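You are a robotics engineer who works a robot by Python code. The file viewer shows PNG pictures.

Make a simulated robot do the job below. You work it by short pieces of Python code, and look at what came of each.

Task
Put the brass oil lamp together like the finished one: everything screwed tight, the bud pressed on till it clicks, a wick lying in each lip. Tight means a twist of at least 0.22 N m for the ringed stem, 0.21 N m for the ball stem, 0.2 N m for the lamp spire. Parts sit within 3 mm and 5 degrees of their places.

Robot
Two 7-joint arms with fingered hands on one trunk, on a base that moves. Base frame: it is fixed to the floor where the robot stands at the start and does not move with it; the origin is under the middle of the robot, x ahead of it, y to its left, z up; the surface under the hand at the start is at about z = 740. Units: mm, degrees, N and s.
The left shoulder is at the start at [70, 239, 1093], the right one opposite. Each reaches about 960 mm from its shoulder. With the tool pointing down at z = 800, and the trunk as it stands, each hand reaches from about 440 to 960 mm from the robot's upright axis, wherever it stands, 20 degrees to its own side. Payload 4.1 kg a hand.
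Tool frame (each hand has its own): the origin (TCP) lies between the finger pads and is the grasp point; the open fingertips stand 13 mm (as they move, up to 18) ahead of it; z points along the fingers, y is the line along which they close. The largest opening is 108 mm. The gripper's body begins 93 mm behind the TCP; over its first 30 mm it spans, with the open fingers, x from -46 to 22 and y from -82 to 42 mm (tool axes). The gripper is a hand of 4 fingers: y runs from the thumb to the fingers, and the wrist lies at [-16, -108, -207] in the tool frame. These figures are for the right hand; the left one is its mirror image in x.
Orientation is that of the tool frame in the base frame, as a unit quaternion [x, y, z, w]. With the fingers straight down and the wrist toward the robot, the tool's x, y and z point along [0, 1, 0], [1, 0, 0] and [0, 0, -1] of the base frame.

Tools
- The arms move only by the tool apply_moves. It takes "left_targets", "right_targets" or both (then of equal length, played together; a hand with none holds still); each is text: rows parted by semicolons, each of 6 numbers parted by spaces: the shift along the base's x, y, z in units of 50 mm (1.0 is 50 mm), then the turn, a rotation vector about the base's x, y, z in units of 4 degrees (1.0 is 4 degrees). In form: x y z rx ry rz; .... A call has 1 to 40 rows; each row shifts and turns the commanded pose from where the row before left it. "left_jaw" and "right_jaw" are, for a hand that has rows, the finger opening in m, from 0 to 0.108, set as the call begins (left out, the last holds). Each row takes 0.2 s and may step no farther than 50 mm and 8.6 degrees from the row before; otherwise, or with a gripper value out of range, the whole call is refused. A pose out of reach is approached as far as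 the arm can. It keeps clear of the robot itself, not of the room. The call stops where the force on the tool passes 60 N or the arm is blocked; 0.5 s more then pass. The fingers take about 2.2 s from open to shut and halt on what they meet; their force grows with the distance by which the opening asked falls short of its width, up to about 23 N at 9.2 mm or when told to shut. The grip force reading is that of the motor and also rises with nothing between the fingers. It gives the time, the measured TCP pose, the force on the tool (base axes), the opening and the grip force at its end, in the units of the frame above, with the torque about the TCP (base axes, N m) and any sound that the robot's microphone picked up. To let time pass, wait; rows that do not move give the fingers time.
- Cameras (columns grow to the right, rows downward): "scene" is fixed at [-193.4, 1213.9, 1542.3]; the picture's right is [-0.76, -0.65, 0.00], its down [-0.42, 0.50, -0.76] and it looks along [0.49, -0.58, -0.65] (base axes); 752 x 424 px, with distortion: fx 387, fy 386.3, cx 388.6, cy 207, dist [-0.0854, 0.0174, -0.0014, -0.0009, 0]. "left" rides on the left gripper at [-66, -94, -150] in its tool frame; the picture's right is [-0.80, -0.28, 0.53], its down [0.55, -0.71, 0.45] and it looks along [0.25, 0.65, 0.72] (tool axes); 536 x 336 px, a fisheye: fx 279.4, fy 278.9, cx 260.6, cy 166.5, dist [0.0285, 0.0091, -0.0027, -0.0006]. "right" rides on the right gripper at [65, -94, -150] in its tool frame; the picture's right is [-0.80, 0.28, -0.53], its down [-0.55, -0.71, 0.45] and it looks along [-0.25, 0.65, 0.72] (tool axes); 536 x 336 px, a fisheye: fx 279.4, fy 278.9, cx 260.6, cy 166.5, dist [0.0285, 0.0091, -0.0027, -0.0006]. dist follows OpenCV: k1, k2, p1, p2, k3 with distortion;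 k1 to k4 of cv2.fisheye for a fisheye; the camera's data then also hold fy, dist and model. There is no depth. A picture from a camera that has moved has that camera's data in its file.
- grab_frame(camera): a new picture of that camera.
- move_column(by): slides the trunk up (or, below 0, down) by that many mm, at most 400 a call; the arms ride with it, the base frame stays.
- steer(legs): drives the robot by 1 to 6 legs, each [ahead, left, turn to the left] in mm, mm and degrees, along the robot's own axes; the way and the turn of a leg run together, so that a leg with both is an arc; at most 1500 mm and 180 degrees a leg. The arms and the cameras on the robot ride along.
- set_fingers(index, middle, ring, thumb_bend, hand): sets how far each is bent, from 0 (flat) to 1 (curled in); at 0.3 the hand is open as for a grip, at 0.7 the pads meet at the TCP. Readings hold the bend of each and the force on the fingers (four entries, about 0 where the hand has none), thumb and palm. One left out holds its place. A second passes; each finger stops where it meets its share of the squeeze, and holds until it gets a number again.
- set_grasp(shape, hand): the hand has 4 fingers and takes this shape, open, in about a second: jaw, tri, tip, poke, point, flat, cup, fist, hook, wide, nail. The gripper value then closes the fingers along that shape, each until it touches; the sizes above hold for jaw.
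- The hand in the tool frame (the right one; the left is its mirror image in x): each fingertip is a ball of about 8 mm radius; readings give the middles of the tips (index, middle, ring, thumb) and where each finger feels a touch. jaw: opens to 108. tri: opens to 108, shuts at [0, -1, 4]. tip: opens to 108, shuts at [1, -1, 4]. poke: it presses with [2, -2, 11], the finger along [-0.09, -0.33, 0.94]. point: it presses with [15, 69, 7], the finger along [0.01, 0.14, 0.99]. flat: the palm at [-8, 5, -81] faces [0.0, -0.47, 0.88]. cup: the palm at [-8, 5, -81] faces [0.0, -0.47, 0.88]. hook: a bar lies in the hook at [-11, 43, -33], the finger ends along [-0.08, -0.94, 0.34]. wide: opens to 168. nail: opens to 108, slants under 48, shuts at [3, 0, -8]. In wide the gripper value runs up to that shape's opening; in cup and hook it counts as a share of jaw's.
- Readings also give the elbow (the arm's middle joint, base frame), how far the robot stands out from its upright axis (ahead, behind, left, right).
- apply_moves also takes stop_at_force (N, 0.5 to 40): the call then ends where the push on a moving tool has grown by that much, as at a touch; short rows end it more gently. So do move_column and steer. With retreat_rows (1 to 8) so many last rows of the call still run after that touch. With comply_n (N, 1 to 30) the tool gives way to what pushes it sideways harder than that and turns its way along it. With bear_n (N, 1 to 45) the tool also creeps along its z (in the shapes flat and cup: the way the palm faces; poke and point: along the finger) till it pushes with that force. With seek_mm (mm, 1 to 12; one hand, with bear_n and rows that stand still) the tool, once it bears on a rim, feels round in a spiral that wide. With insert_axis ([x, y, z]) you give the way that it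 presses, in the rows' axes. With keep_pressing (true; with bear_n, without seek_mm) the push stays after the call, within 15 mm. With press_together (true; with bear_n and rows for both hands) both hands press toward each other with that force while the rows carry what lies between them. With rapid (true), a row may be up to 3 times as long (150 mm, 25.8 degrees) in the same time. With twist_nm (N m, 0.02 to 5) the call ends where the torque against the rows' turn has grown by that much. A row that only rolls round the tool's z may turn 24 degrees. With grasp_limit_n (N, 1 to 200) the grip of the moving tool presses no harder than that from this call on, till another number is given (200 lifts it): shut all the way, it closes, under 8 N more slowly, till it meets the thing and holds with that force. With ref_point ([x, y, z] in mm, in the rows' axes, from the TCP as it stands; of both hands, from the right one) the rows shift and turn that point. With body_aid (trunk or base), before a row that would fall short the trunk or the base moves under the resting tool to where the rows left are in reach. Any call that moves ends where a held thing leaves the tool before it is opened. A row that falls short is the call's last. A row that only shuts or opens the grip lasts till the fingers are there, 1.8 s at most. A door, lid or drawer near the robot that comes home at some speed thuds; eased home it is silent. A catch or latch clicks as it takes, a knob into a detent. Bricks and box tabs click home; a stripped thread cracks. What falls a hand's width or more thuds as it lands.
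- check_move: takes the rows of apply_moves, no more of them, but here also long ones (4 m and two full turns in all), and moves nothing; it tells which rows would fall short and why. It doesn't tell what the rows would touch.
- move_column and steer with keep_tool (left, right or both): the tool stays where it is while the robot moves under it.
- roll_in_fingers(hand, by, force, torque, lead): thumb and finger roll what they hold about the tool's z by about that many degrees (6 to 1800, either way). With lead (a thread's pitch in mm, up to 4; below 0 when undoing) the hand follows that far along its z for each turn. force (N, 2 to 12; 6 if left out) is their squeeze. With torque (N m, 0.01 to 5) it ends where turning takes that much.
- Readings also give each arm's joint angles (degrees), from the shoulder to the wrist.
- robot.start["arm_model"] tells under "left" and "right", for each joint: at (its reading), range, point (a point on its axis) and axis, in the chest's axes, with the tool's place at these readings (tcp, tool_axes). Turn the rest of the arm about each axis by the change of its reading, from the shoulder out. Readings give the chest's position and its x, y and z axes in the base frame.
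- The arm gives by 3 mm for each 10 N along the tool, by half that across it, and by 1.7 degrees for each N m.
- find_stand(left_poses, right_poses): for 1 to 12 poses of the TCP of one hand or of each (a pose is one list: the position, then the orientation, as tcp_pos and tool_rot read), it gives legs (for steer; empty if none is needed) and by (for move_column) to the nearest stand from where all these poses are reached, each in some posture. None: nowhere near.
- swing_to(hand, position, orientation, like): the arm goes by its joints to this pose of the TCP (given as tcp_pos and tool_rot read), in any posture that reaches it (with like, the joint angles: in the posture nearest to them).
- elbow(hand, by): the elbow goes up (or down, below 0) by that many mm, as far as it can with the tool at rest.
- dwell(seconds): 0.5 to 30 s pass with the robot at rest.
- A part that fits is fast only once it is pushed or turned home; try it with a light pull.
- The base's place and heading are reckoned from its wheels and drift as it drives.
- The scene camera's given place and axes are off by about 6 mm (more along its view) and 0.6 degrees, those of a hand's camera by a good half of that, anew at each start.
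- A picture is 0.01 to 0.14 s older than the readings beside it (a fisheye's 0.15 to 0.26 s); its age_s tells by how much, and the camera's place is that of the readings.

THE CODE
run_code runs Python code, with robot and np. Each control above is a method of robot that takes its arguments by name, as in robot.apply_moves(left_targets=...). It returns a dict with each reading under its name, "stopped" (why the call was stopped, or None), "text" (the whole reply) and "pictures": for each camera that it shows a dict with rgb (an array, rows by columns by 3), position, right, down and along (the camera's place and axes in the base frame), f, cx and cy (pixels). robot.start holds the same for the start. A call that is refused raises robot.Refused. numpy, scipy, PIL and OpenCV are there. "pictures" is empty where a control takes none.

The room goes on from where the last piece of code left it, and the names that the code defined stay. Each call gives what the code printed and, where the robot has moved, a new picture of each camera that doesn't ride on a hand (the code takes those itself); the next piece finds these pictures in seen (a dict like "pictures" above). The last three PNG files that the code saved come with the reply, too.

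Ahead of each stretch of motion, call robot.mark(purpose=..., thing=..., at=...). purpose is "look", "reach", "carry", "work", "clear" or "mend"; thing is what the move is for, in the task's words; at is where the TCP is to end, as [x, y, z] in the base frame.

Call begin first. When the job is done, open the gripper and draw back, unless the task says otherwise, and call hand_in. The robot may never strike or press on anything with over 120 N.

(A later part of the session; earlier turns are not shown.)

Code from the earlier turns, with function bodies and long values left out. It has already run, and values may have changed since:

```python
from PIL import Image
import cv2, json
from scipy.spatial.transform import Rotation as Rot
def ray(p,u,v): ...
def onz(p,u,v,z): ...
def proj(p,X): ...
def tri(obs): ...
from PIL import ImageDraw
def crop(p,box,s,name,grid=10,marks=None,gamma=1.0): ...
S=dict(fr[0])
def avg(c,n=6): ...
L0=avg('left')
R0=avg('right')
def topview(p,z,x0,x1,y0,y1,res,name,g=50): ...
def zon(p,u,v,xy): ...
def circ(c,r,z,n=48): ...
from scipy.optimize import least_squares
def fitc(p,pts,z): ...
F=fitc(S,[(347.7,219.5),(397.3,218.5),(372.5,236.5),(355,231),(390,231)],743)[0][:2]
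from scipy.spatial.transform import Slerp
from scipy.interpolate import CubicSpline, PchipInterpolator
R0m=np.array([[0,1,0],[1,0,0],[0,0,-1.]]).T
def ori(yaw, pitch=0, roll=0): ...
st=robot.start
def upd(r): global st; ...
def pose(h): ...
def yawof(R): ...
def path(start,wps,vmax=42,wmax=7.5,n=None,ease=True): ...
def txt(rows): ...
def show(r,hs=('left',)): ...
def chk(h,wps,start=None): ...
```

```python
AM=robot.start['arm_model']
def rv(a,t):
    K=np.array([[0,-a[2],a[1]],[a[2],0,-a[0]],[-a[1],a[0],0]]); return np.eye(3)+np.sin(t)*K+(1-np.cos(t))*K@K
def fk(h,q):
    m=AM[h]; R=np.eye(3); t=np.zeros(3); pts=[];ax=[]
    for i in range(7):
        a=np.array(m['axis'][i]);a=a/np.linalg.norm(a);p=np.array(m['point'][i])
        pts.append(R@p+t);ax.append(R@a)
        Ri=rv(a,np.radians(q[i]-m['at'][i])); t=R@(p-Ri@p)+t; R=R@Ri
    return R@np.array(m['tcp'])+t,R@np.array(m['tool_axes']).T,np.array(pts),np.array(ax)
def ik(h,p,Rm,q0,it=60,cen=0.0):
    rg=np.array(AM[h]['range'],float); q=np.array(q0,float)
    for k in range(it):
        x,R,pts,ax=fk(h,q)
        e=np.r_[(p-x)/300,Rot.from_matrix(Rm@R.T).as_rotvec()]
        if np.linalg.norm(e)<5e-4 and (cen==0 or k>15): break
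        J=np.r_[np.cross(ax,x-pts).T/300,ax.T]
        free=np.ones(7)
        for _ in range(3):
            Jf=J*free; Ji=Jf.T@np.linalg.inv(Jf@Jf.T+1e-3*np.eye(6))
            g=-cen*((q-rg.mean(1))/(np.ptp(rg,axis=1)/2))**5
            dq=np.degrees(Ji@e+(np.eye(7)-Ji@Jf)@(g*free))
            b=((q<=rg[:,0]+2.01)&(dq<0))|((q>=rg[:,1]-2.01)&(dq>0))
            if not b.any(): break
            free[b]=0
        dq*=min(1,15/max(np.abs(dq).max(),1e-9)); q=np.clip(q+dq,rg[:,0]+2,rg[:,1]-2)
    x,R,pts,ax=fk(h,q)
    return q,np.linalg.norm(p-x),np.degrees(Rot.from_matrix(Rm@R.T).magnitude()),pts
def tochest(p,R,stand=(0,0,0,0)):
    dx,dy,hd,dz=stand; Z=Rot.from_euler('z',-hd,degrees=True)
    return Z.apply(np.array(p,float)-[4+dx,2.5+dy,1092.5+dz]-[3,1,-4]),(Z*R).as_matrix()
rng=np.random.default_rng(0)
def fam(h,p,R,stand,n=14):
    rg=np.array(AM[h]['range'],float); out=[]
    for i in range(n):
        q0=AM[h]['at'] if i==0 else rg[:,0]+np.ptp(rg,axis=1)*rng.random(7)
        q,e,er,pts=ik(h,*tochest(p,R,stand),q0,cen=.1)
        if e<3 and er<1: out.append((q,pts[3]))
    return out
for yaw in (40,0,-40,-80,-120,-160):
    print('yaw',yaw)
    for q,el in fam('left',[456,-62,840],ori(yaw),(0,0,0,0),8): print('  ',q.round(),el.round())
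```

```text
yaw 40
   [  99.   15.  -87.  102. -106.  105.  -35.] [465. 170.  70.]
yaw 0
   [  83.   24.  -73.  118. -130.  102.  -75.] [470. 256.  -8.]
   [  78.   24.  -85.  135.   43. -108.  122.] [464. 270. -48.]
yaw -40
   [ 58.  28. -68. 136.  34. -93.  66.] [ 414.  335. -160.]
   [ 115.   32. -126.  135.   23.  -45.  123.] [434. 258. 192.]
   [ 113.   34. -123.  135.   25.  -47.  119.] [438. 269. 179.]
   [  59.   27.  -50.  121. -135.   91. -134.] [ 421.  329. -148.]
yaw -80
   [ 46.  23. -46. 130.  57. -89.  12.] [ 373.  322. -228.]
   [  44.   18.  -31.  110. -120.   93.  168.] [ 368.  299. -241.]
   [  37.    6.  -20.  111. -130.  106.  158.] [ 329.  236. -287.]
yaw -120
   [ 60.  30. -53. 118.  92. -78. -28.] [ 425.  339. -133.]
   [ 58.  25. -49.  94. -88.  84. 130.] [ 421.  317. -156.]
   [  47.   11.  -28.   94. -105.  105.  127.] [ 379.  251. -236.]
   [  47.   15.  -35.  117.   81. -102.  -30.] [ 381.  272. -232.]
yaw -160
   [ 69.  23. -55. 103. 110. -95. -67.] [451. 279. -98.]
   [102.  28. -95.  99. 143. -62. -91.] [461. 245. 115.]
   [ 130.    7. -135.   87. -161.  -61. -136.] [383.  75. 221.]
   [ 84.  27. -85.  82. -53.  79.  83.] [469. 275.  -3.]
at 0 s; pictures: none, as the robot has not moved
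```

```python
print('plate',tri([(S,455,84),(R0,404.5,274.7)]),onz(R0,404.5,274.7,755))
print('dome',tri([(S,461,97.7),(R0,369,305.3)]),onz(R0,369,305.3,755))
print('bowl',tri([(S,461.3,106.5),(R0,328.3,321.3)]),onz(R0,328.3,321.3,770))
print('base',fitc(S,[(484.5,136),(468,144),(456,141.5),(480,141)],743),fitc(R0,[(183,335),(200,321),(219,316.5),(256,333)],748))
def ok(h,p,R,stand,seeds):
    for q0 in seeds:
        q,e,er,pts=ik(h,*tochest(p,R,stand),q0,it=40,cen=.1)
        if e<2 and er<1: return q,pts[3]
    return None
sl=[[58,28,-60,110,50,-80,30],[30,70,-30,80,60,-80,30],[1,73,28,100,74,-93,34]]
sr=[AM['right']['at'],[60,30,-40,60,-90,70,-60],[60,28,-60,100,50,-80,30]]
for stand in [(-40,170,0,100),(-40,170,-10,100),(-30,120,-10,100),(-50,200,0,50),(-30,120,0,100),(-30,150,5,50)]:
    print(stand)
    def rngs(h,p,ys,seeds,pitch=0,roll=0): return [y for y in ys if ok(h,p,ori(y,pitch,roll),stand,seeds)]
    ys=range(-180,121,30)
    print('  ring',rngs('left',[328,851,810],ys,sl),'ball',rngs('left',[165,884,800],ys,sl))
    print('  wick',rngs('left',[376,1012,765],[0,180],sl),rngs('left',[231,1014,765],[0,180],sl))
    print('  lamp840',rngs('left',[456,-62,840],ys,sl),'lamp1070',rngs('left',[456,-62,1070],ys,sl))
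    print('  plate',[rngs('right',[767,-450,760],[-60,-30,0],sr,pt) for pt in (0,15,30)])
```

```text
plate (array([ 801.22646248, -513.14883267,  722.0641492 ]), [np.float64(3.006489094587409), np.float64(3.0064890945874523)]) [ 772.24307668 -463.59516624  755.        ]
dome (array([ 656.27201377, -333.16977739,  750.75316789]), [np.float64(3.186068510384661), np.float64(3.1860685103846857)]) [ 652.3660176  -331.16561069  755.        ]
bowl (array([ 582.18809021, -205.9608038 ,  774.31816041]), [np.float64(0.3842019610309317), np.float64(0.38420196103065246)]) [ 583.37229687 -210.39703956  770.        ]
base (array([467.1, -57.4,  77.5]), np.float64(2.0)) (array([464.9, -60.5,  71.3]), np.float64(0.4))
(-40, 170, 0, 100)
  ring [-150, -120, -90, -60, -30, 0, 30, 60, 90, 120] ball [-150, -120, -90, -60, -30, 0, 30, 60, 90, 120]
  wick [0] [0, 180]
  lamp840 [-180, -150, -120, -90, -60, -30, 0, 30, 60] lamp1070 [-180, -150, -120, -90, -60, -30, 0, 30, 60, 90]
  plate [[], [-60, -30], [-60, -30, 0]]
(-40, 170, -10, 100)
  ring [-150, -120, -90, -60, -30, 0, 30, 60, 90, 120] ball [-150, -120, -90, -60, -30, 0, 30, 60, 90, 120]
  wick [0] [0, 180]
  lamp840 [-180, -150, -120, -90, -60, -30, 0, 30, 60, 90, 120] lamp1070 [-180, -150, -120, -90, -60, -30, 0, 30, 60, 90, 120]
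  plate [[], [], []]
(-30, 120, -10, 100)
  ring [-150, -120, -90, -60, -30, 0, 30, 60, 90, 120] ball [-180, -120, -90, -60, -30, 0, 30, 60, 90, 120]
  wick [] [0]
  lamp840 [-180, -150, -120, -90, -60, -30, 0, 30, 90, 120] lamp1070 [-180, -150, -120, -90, -60, -30, 0, 30, 60, 90, 120]
  plate [[], [-30], [-60, -30, 0]]
(-50, 200, 0, 50)
  ring [-180, -150, -120, -90, -60, -30, 0, 30, 60, 90, 120] ball [-150, -120, -90, -60, -30, 0, 30, 60, 90, 120]
  wick [0] [0, 180]
  lamp840 [-150, -120, -90, -60, -30, 0, 30, 60] lamp1070 [-150, -120, -90, -60, -30, 0, 30, 60]
  plate [[], [-60, -30], [-60, -30]]
(-30, 120, 0, 100)
  ring [-150, -120, -90, -60, -30, 0, 30, 60, 90, 120] ball [-180, -150, -120, -90, -60, -30, 0, 30, 60, 90, 120]
  wick [] [0]
  lamp840 [-180, -150, -120, -90, -60, -30, 0, 30, 60] lamp1070 [-180, -150, -120, -90, -60, -30, 0, 30, 60, 90]
  plate [[-60, -30, 0], [-60, -30, 0], [-60, -30, 0]]
(-30, 150, 5, 50)
  ring [-150, -120, -90, -60, -30, 0, 30, 60, 90, 120] ball [-150, -120, -90, -60, -30, 0, 30, 60, 90, 120]
  wick [0] [0, 180]
  lamp840 [-180, -150, -120, -90, -60, -30, 0, 30, 60] lamp1070 [-180, -150, -120, -90, -60, -30, 0, 30, 60, 90]
  plate [[-60, -30, 0], [-60, -30, 0], [-60, -30, 0]]
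at 0 s; pictures: none, as the robot has not moved
```

```python
crop(S,(345,190,400,240),16,'a.png',gamma=.7,grid=5)
crop(S,(445,90,490,150),16,'b.png',gamma=.7,grid=5)
def track(h,Q,RR,stand,q0,step=2):
    q=np.array(q0,float)
    for i in range(0,len(Q)):
        q,e,er,pts=ik(h,*tochest(Q[i],RR[i],stand),q,it=20,cen=.05)
        if i%step==0 or i==len(Q)-1: print(Q[i].round(),round(yawof(RR[i])),q.round(),'err %.0f %.0f'%(e,er),'elb',(pts[3]+[4+stand[0],2.5+stand[1],1092.5+stand[3]]).round())
    return q
p,R=pose('left')
rows,Q,RR=path((p+[0,0,110],R),[([400,590,1125],ori(-15)),([300,720,1060],ori(-35)),([285,750,990],ori(-40))])
q=track('left',Q,RR,(0,0,0,110),AM['left']['at'])
p,R=pose('right')
rows,Q,RR=path((p+[0,0,110],R),[([560,-120,980],ori(-5)),([630,-300,860],ori(-10))])
q=track('right',Q,RR,(0,0,0,110),AM['right']['at'])
```

```text
[ 468.  486. 1103.] 0 [ -3.  78.  29. 134.  76. -88.  36.] err 0 0 elb [  86.  618. 1137.]
[ 448.  518. 1115.] -5 [-14.  80.  40. 130.  83. -84.  26.] err 0 0 elb [  51.  620. 1154.]
[ 407.  580. 1125.] -14 [-22.  77.  54. 121.  94. -87.   4.] err 0 0 elb [  15.  616. 1147.]
[ 360.  642. 1114.] -22 [-28.  74.  61. 111. 102. -91. -16.] err 0 0 elb [ -14.  610. 1140.]
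[ 314.  699. 1080.] -31 [-32.  72.  63. 100. 107. -95. -37.] err 0 0 elb [ -35.  605. 1137.]
[ 290.  737. 1029.] -38 [-33.  72.  59.  90. 108. -96. -54.] err 0 0 elb [ -38.  603. 1136.]
[285. 750. 990.] -40 [-33.  71.  54.  86. 108. -94. -61.] err 0 0 elb [ -37.  603. 1130.]
[ 559.   60. 1083.] 0 [ 102.   34.  -76.  101. -111.   87.  -91.] err 0 0 elb [ 456. -287. 1337.]
[ 559.   24. 1064.] -1 [ 105.   39.  -83.  106. -109.   81.  -87.] err 0 0 elb [ 444. -313. 1357.]
[ 559.  -45. 1025.] -3 [ 103.   48.  -90.  113. -113.   76.  -84.] err 0 0 elb [ 429. -367. 1352.]
[ 560. -112.  985.] -5 [  99.   55.  -94.  118. -119.   72.  -84.] err 0 0 elb [ 409. -420. 1334.]
[ 569. -177.  944.] -7 [  92.   62.  -96.  119. -125.   67.  -86.] err 0 0 elb [ 383. -469. 1307.]
[ 595. -239.  903.] -8 [  85.   67.  -96.  113. -129.   60.  -92.] err 0 0 elb [ 359. -503. 1278.]
[ 625. -293.  865.] -10 [  79.   69.  -94.  105. -130.   53.  -98.] err 0 0 elb [ 346. -520. 1252.]
[ 630. -300.  860.] -10 [  77.   69.  -93.  103. -130.   52.  -99.] err 0 0 elb [ 344. -522. 1246.]
at 0 s; pictures: a.png, b.png
```

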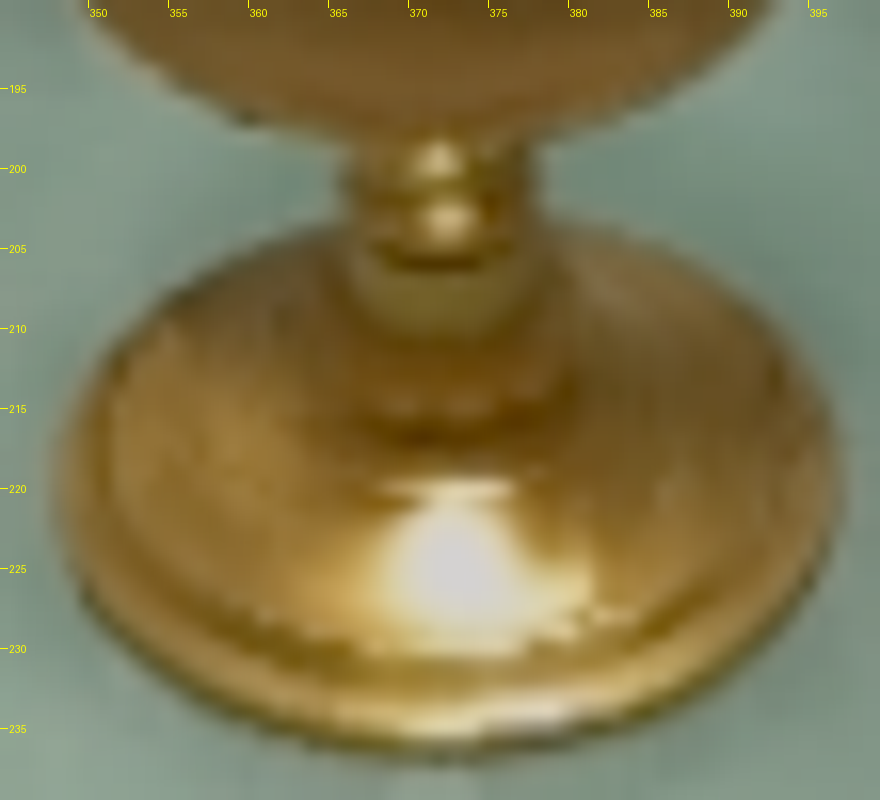

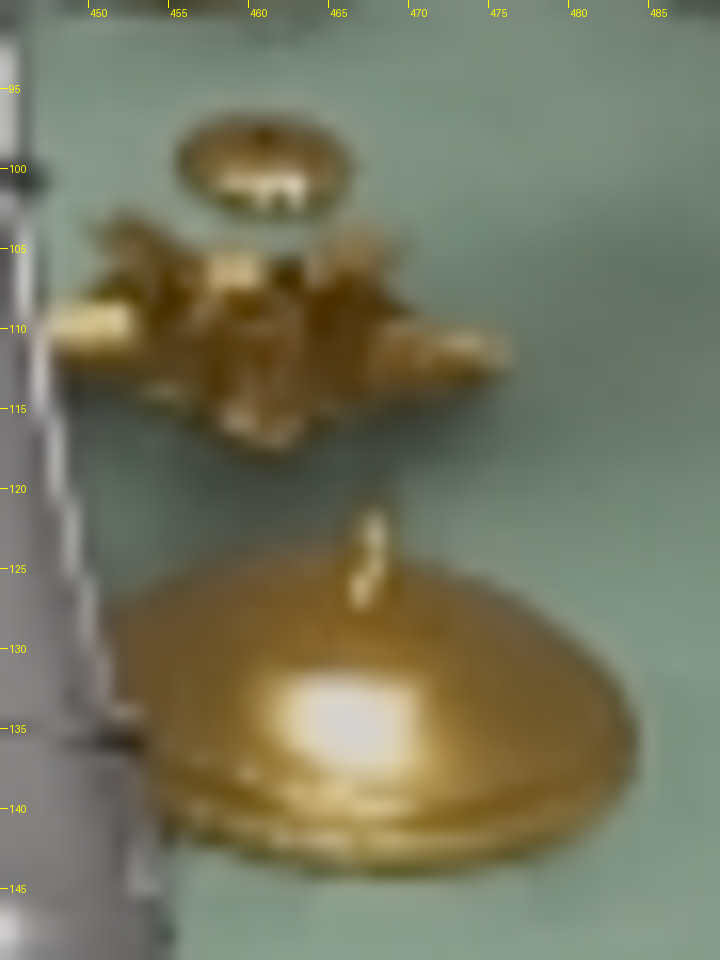

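```python
LOG=[]
def snap(c,n=4):
    p=avg(c,n); h=c if c!='scene' else None
    if h: p['tcp'],p['R']=pose(h)
    LOG.append((c,p)); return p
def go(h,wps,jaw=None,vmax=42,wmax=7.5,n=None,ease=True,quiet=False,start=None,**kw):
    rows,Q,RR=path(start or pose(h),wps,vmax,wmax,n,ease)
    a={h+'_targets':txt(rows)}
    if jaw is not None: a[h+'_jaw']=jaw
    r=upd(robot.apply_moves(**a,**kw))
    if not quiet: show(r,(h,))
    return r
def go2(wl,wr,jl=None,jr=None,vmax=42,wmax=7.5,**kw):
    n=max(len(path(pose('left'),wl,vmax,wmax)[0]),len(path(pose('right'),wr,vmax,wmax)[0]))
    while True:
        a=path(pose('left'),wl,vmax,wmax,n)[0]; b=path(pose('right'),wr,vmax,wmax,n)[0]
        if len(a)==len(b): break
        n=max(len(a),len(b))
    d=dict(left_targets=txt(a),right_targets=txt(b))
    if jl is not None: d['left_jaw']=jl
    if jr is not None: d['right_jaw']=jr
    r=upd(robot.apply_moves(**d,**kw)); show(r,('left','right')); return r
def big(p,name,s=2.5,gamma=.85,marks=None): crop(p,(0,0,p['rgb'].shape[1],p['rgb'].shape[0]),s,name,grid=20,gamma=gamma,marks=marks)
robot.mark(purpose='reach',thing='lamp parts: fluted collar (right hand), ringed stem (left hand)',at=[620,-345,850])
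r=upd(robot.move_column(by=110)); show(r,('left','right'))
go2([([385,605,1130],ori(-18))],[([505,-140,960],ori(0))])
L1=snap('left');R1=snap('right'); big(L1,'a.png'); big(R1,'b.png')
```

```text
t 1.9 stopped None
left [467.6, 486.8, 1101.5] yaw -0.1 z [-0.003  0.    -1.   ] F [0.3, -0.4, -0.2] T [-0.02, 0.03, 0.01] gap 107.6 grip 0.0
   q [0.9, 73.1, 28.5, 134.0, 74.0, -93.2, 34.7] elbow [102.4, 611.4, 1107.6] ff [0.1, 0.1, 0.1, 0.0, 0.0, 0.0]
right [557.7, 60.1, 1082.3] yaw -0.0 z [-0.003 -0.003 -1.   ] F [-0.4, 0.2, 0.8] T [-0.03, 0.01, 0.01] gap 107.7 grip 0.0
   q [98.3, 33.7, -70.8, 101.9, -113.9, 90.9, -92.0] elbow [463.0, -291.1, 1311.3] ff [0.0, 0.0, 0.0, 0.0, 0.0, 0.1]
t 4.7 stopped None
left [383.2, 603.1, 1131.8] yaw -17.8 z [ 0.003 -0.    -1.   ] F [-0.3, 0.7, -0.4] T [-0.02, 0.01, 0.01] gap 107.6 grip 0.1
   q [-13.5, 71.0, 56.4, 117.8, 94.9, -98.6, -3.3] elbow [31.8, 608.0, 1110.1] ff [0.1, 0.0, 0.1, 0.0, 0.0, 0.0]
right [503.2, -139.8, 962.3] yaw 0.2 z [-0.     0.003 -1.   ] F [0.5, 0.2, -0.6] T [0.0, -0.03, 0.01] gap 107.7 grip 0.1
   q [81.2, 61.4, -77.7, 129.9, -127.2, 80.1, -88.9] elbow [384.5, -478.3, 1258.9] ff [0.1, 0.2, 0.0, 0.0, 0.1, 0.1]
   | left joints allow a turn about the tool's z of: [90.0, -120.0]
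   | right joints allow a turn about the tool's z of: [290.0, -50.0]
at 5 s; pictures: scene, a.png, b.png
```

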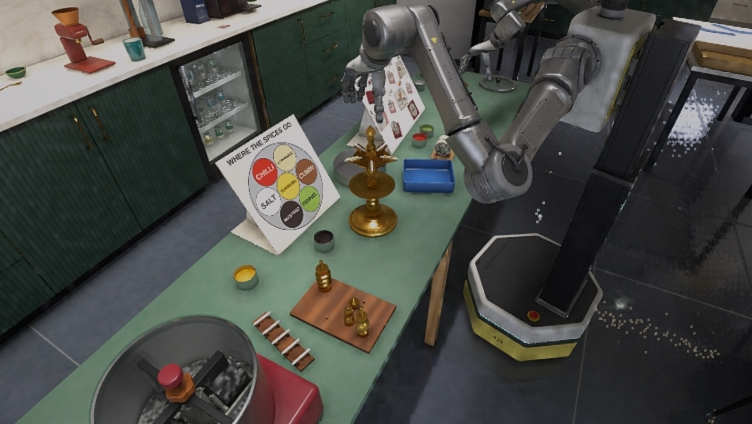

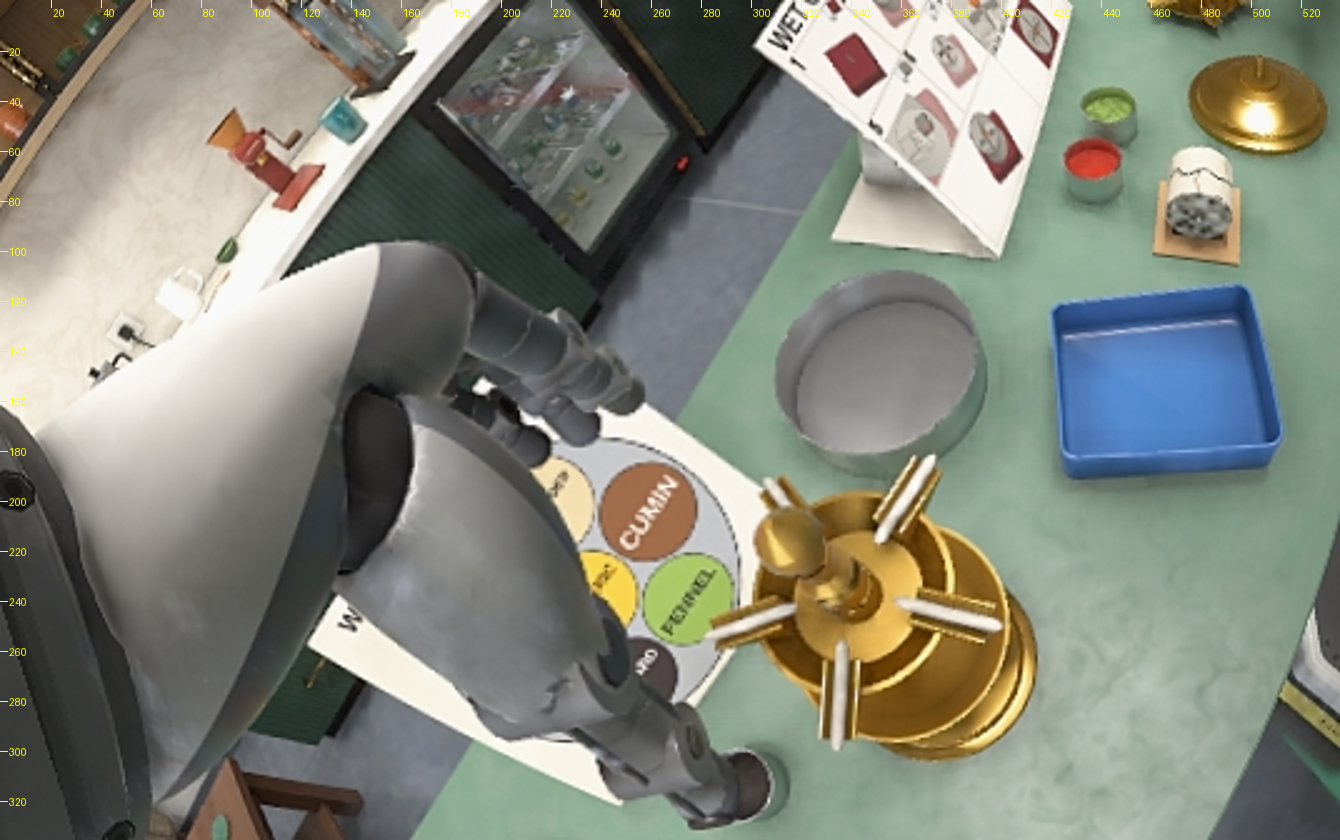

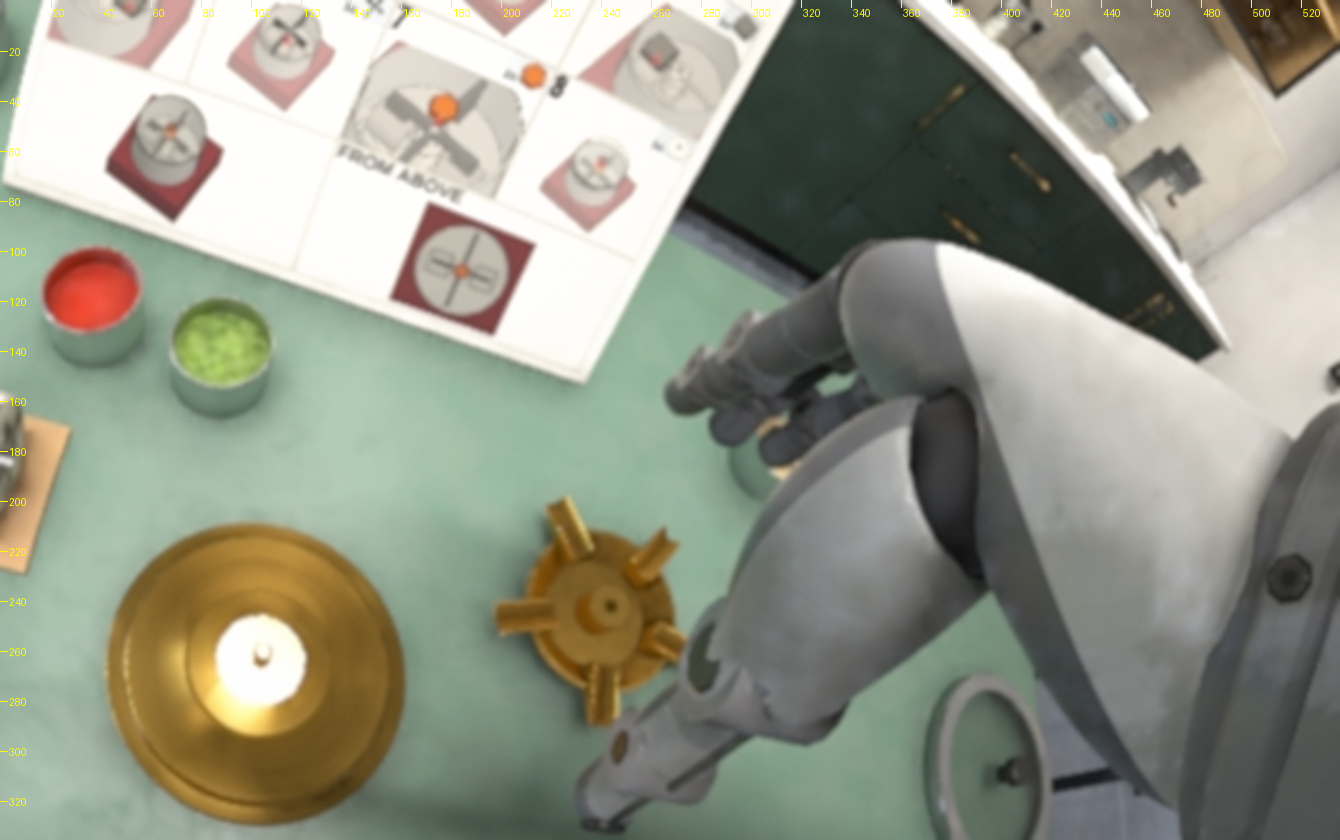

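```python
crop(L1,(270,170,430,315),7,'c.png',gamma=.8)
go2([([310,700,1080],ori(-33)),([275,745,985],ori(-40))],[([620,-340,850],ori(0))])
L2=snap('left',8);R2=snap('right',8); big(L2,'a.png'); big(R2,'b.png')
```

```text
t 6.8 stopped None
left [275.7, 745.4, 984.7] yaw -40.0 z [-0.    -0.004 -1.   ] F [0.7, 0.1, 0.2] T [0.01, 0.03, 0.01] gap 107.6 grip 0.0
   q [-29.8, 67.5, 55.9, 88.2, 104.8, -97.7, -59.7] elbow [-38.1, 594.7, 1103.5] ff [0.0, 0.1, 0.0, 0.1, 0.0, 0.0]
right [623.6, -342.8, 848.3] yaw 0.2 z [-0.     0.003 -1.   ] F [-0.5, -0.8, -0.3] T [0.0, 0.04, 0.0] gap 107.7 grip 0.0
   q [67.7, 75.5, -86.0, 100.0, -125.5, 40.8, -119.8] elbow [303.0, -555.5, 1225.1] ff [0.0, 0.0, 0.0, 0.0, 0.0, 0.0]
   | left joints allow a turn about the tool's z of: [120.0, -210.0]
   | right joints allow a turn about the tool's z of: [330.0, -10.0]
at 7 s; pictures: scene, c.png, a.png, b.png
```

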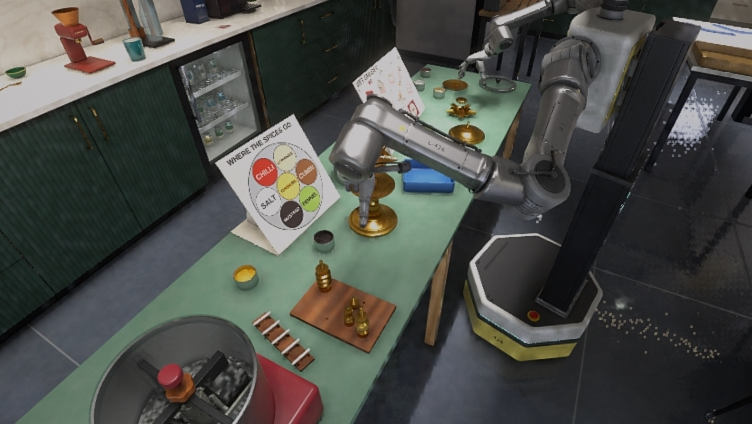

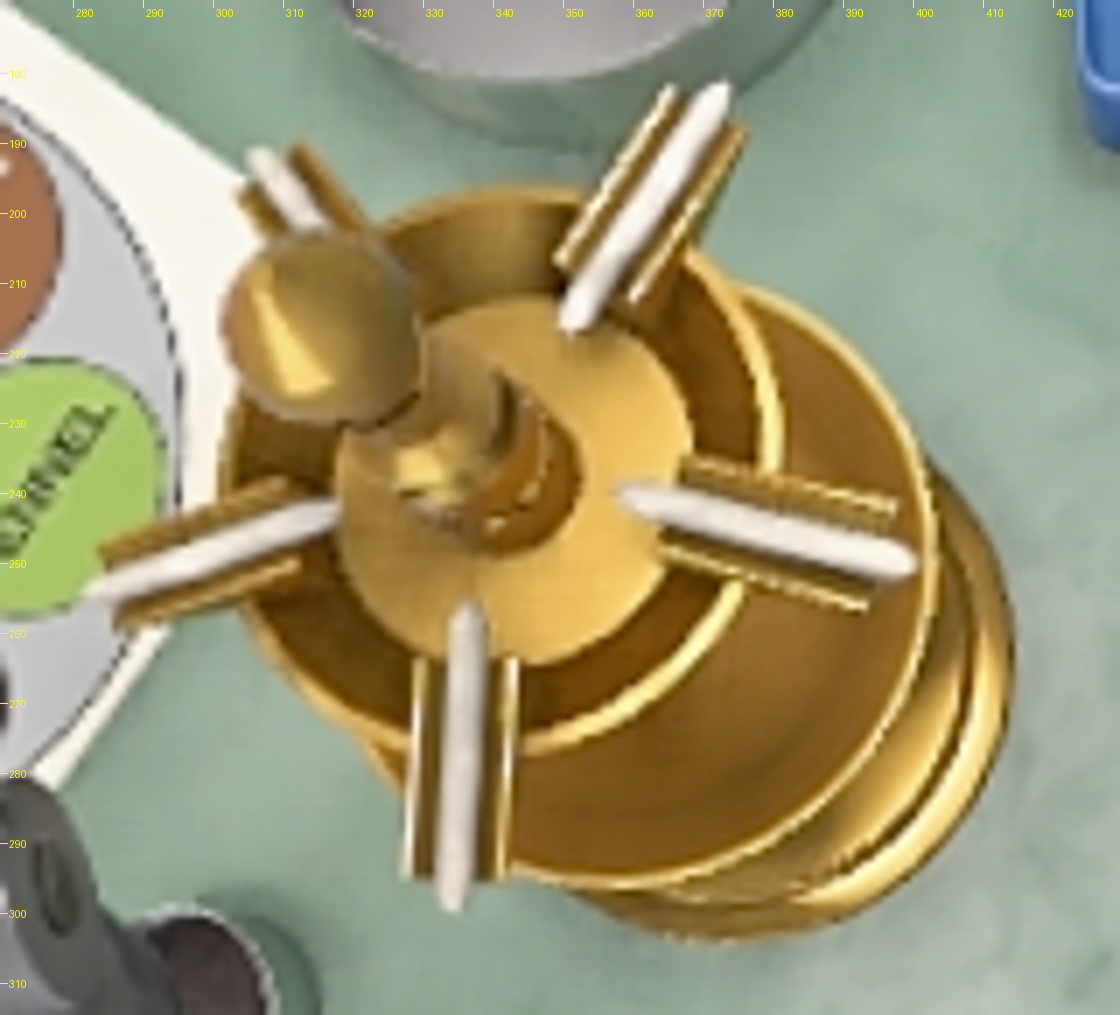

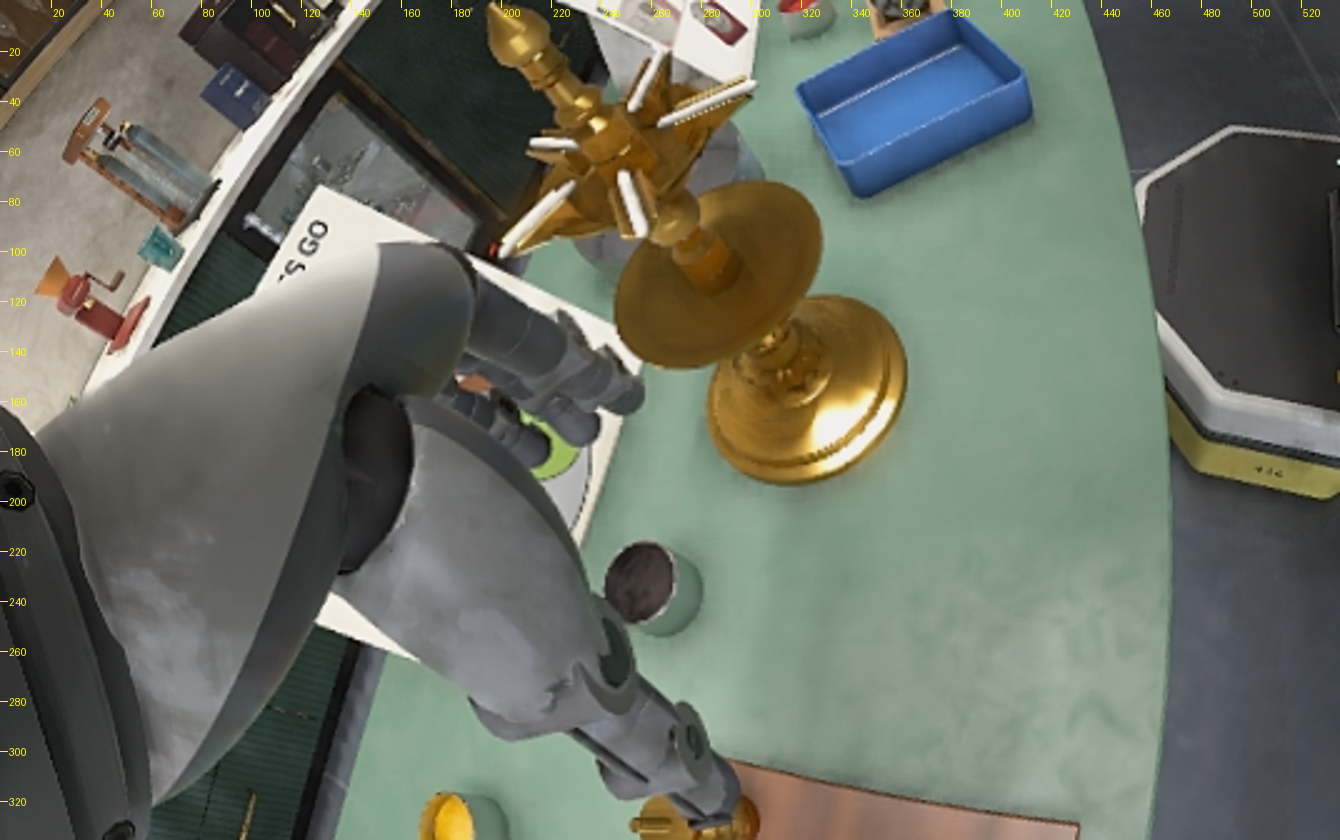

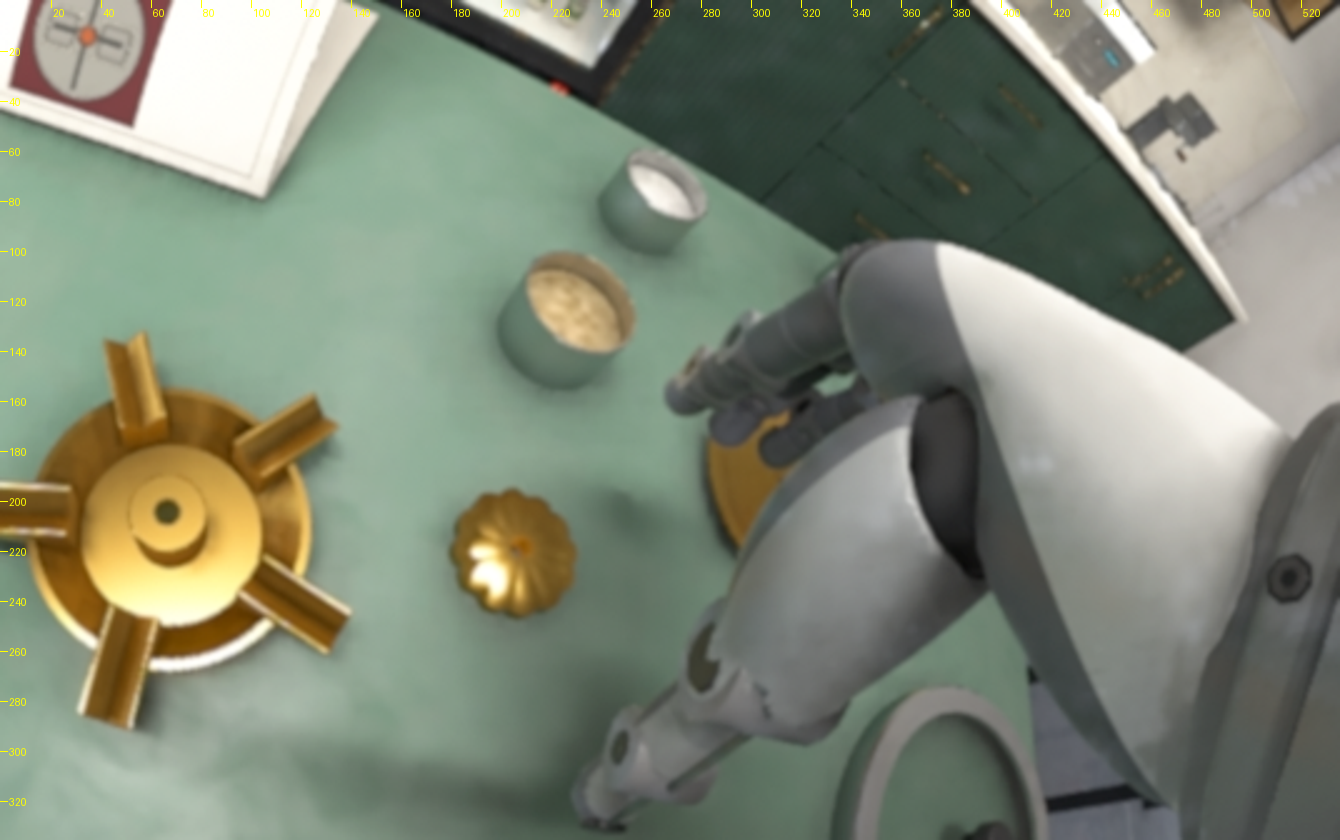

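```python
def vview(p,target,half,npx=900,name=None,gamma=.8,marks=None,up=(0,0,1)):
    # upright virtual pinhole view centred on target; half = half width in mm at the target
    o=np.array(p['position'],float); d=np.array(target,float)-o; D=np.linalg.norm(d); d/=D
    r=np.cross(d,up); r/=np.linalg.norm(r); dn=np.cross(d,r)
    hw,hh=(half,half) if np.isscalar(half) else half
    s=npx/2/max(hw,hh)
    a=np.arange(-hw*s,hw*s)/s; b=np.arange(-hh*s,hh*s)/s
    A,B=np.meshgrid(a,b); P=np.array(target)+A.reshape(-1,1)*r+B.reshape(-1,1)*dn
    uv=proj(p,P).astype(np.float32)
    im=cv2.remap(p['rgb'],uv[:,0].reshape(A.shape),uv[:,1].reshape(A.shape),cv2.INTER_CUBIC)
    im=Image.fromarray((255*(im/255.)**gamma).astype(np.uint8)); dr=ImageDraw.Draw(im)
    if marks is not None:
        for M in np.atleast_2d(marks):
            w=M-o; w=w*D/(w@d); x=(w@r+hw)*s; y=(w@dn+hh)*s; dr.ellipse([x-1.2,y-1.2,x+1.2,y+1.2],fill=(0,255,255))
    if name: im.save(name)
    return im
vview(L2,[411,574,900],(95,150),1200,'a.png')
vview(L2,[411,574,785],50,900,'b.png',gamma=.7)
crop(R2,(170,185,245,255),12,'c.png',grid=5,gamma=.8)
```

```text
at 7 s; pictures: a.png, b.png, c.png
```

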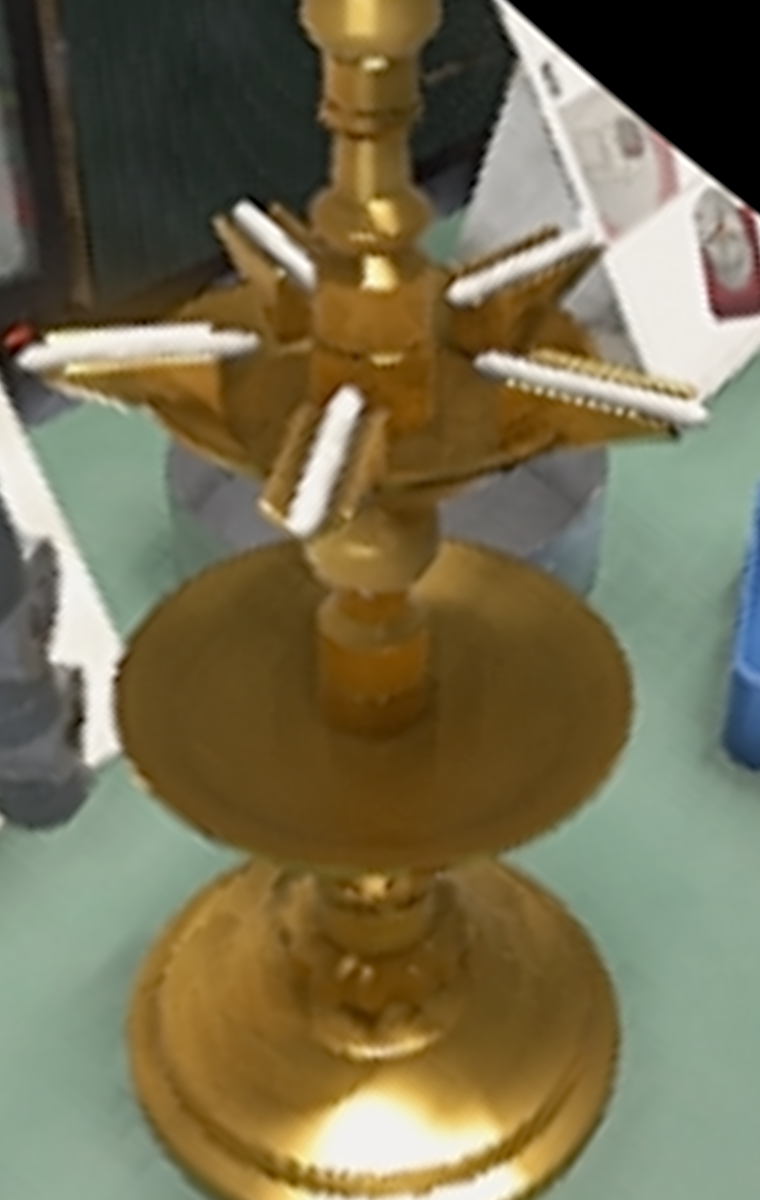

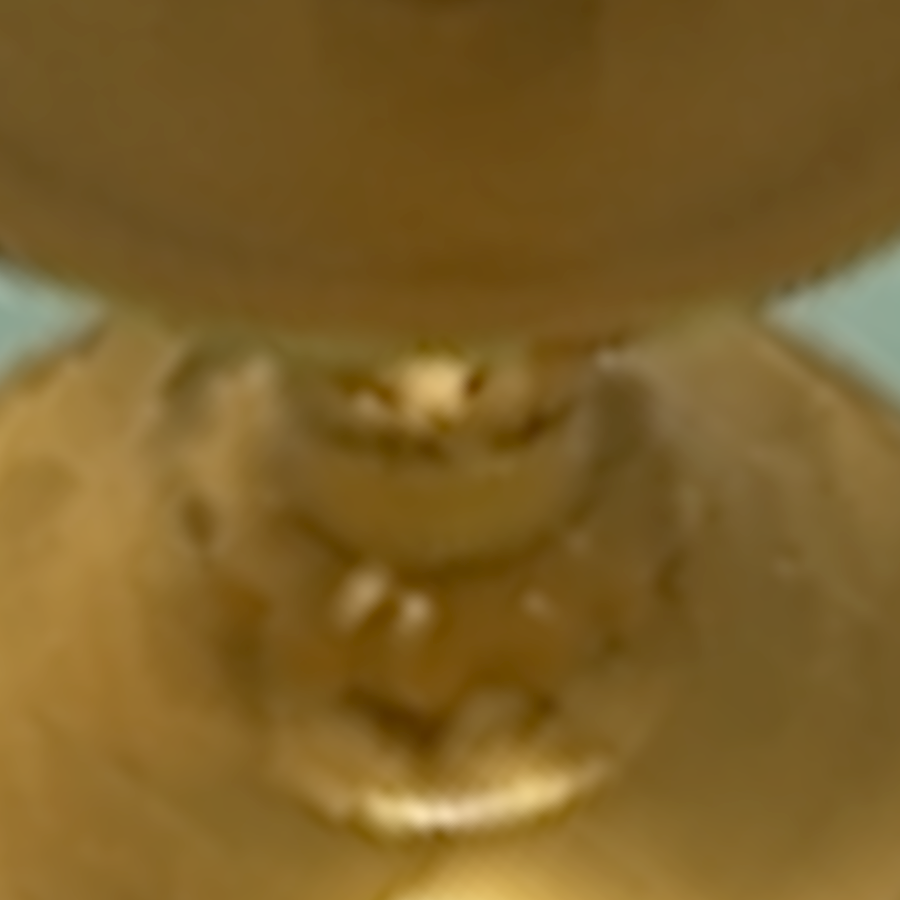

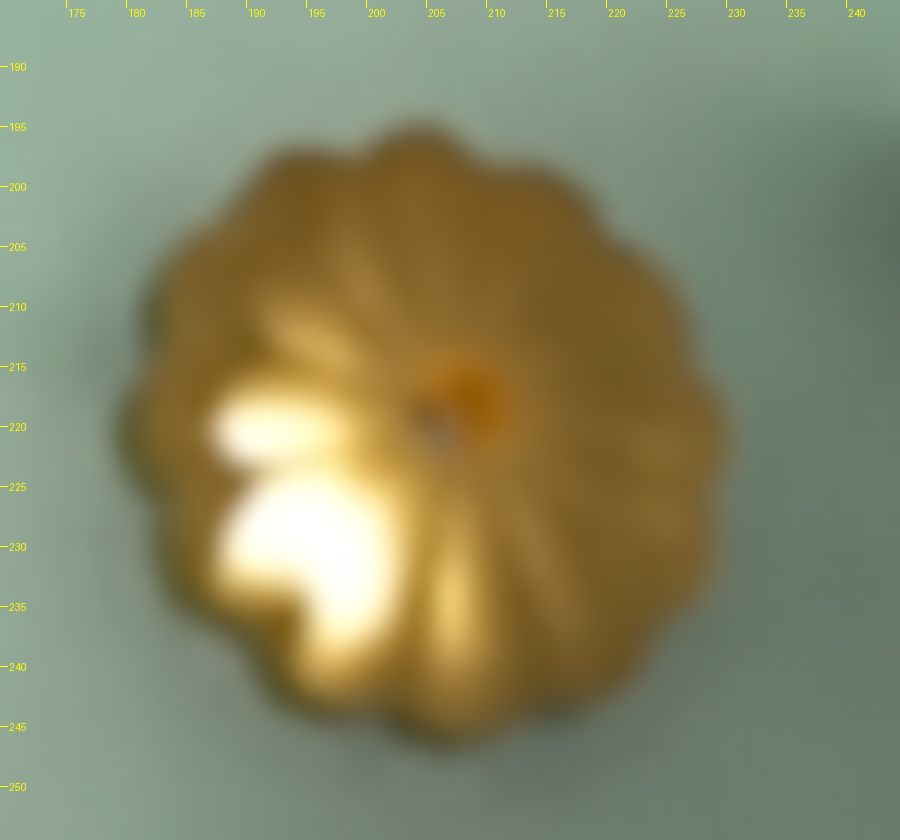

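```python
CAL={'left':np.zeros(6),'right':np.zeros(6),'scene':np.zeros(6)}
def cor(p,c,x=None):
    x=CAL[c] if x is None else x
    M=np.array([p['right'],p['down'],p['along']]).T
    U,_,Vt=np.linalg.svd(M); M=U@Vt
    q=dict(p); q['position']=np.array(p['position'])+M@x[:3]; M2=M@Rot.from_rotvec(np.radians(x[3:])).as_matrix()
    q['right'],q['down'],q['along']=M2.T; return q
def rays(p,uv):
    uv=np.atleast_2d(np.array(uv,float))
    if p['model']!='fisheye': return np.array([ray(p,*a)[1] for a in uv])
    xd=(uv[:,0]-p['cx'])/p['f']; yd=(uv[:,1]-p['cy'])/p['fy']; td=np.hypot(xd,yd); k=p['dist']; t=td.copy()
    for _ in range(20): t=td/(1+k[0]*t**2+k[1]*t**4+k[2]*t**6+k[3]*t**8)
    s=np.sin(t)/np.maximum(td,1e-9)
    d=np.outer(xd*s,p['right'])+np.outer(yd*s,p['down'])+np.outer(np.cos(t),p['along'])
    return d/np.linalg.norm(d,axis=1)[:,None]
sift=cv2.SIFT_create(contrastThreshold=.015)
def handmask(c):
    m=np.full((336,536),255,np.uint8)
    poly=np.array([(0,160),(100,105),(150,90),(190,95),(235,120),(265,160),(262,250),(305,300),(305,336),(0,336)])
    if c=='right': poly=np.c_[521-poly[:,0],poly[:,1]]; poly[[0,-1],0]=536
    cv2.fillPoly(m,[poly.astype(np.int32)],0); return m
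def feats(p,c):
    if 'kp' not in p:
        g=cv2.resize(cv2.cvtColor(p['rgb'],cv2.COLOR_RGB2GRAY),None,fx=2,fy=2,interpolation=cv2.INTER_CUBIC)
        k,d=sift.detectAndCompute(g,cv2.resize(handmask(c),None,fx=2,fy=2))
        p['kp']=(np.array([a.pt for a in k])-.25+.5)/2-.5; p['de']=d
    return p['kp'],p['de']
def epi(a,b,ua,ub):
    da=rays(a,ua);db=rays(b,ub);t=b['position']-a['position'];t=t/np.linalg.norm(t)
    na=np.cross(t,da);nb=np.cross(t,db)
    return 279*np.sum(na*db,1)/np.sqrt(np.sum(na**2,1)+np.sum(nb**2,1))
def match(a,b,c,th=3):
    ka,da=feats(a,c);kb,db=feats(b,c)
    m=cv2.BFMatcher().knnMatch(da,db,k=2); m=[x for x,y in m if x.distance<.75*y.distance]
    if not m: return np.zeros((0,2)),np.zeros((0,2))
    ua=ka[[x.queryIdx for x in m]];ub=kb[[x.trainIdx for x in m]]
    g=np.abs(epi(cor(a,c),cor(b,c),ua,ub))<th
    return ua[g],ub[g]
for c,V in (('right',[R0,R1,R2]),('left',[L0,L1,L2])):
    M=[(V[i],V[j],*match(V[i],V[j],c)) for i in range(3) for j in range(i+1,3)]
    print(c,[len(m[2]) for m in M],[np.median(epi(*m)).round(2) for m in M if len(m[2])])
    def res(x): return np.r_[np.concatenate([epi(cor(a,c,x),cor(b,c,x),ua,ub)/.5 for a,b,ua,ub in M if len(ua)]),x[:3]/2,x[3:]/.25]
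    r=least_squares(res,np.zeros(6),loss='soft_l1'); print(r.x.round(2),np.median(np.abs(r.fun))*.5,np.median(np.abs(res(np.zeros(6))))*.5)
def tipsw(h,p): return p['tcp']+p['R'].apply(np.array(st[h+'_fingertips']))
def ballmarks(p,C,r=8,n=24):
    out=[]
    for c in np.atleast_2d(C):
        d=c-p['position'];d/=np.linalg.norm(d);a=np.cross(d,[.3,.5,1]);a/=np.linalg.norm(a);b=np.cross(d,a)
        t=np.linspace(0,2*np.pi,n,endpoint=False); out.append(proj(p,c+r*(np.outer(np.cos(t),a)+np.outer(np.sin(t),b))))
    return np.concatenate(out)
crop(R2,(255,120,335,200),11,'a.png',marks=ballmarks(R2,tipsw('right',R2)))
crop(L2,(190,120,270,200),11,'b.png',marks=ballmarks(L2,tipsw('left',L2)))
crop(R2,(0,125,150,300),6,'c.png')
```

```text
right [113, 7, 25] [np.float64(-0.58), np.float64(-0.21), np.float64(0.13)]
[-0.    0.    0.03  0.23  0.11  0.41] 0.17877210883693437 0.5606050323772664
left [80, 8, 23] [np.float64(-0.2), np.float64(0.61), np.float64(0.36)]
[ 3.05  0.68 -3.03 -0.15 -0.19  0.08] 0.19065918070649127 0.2904849189556754
at 7 s; pictures: a.png, b.png, c.png
```

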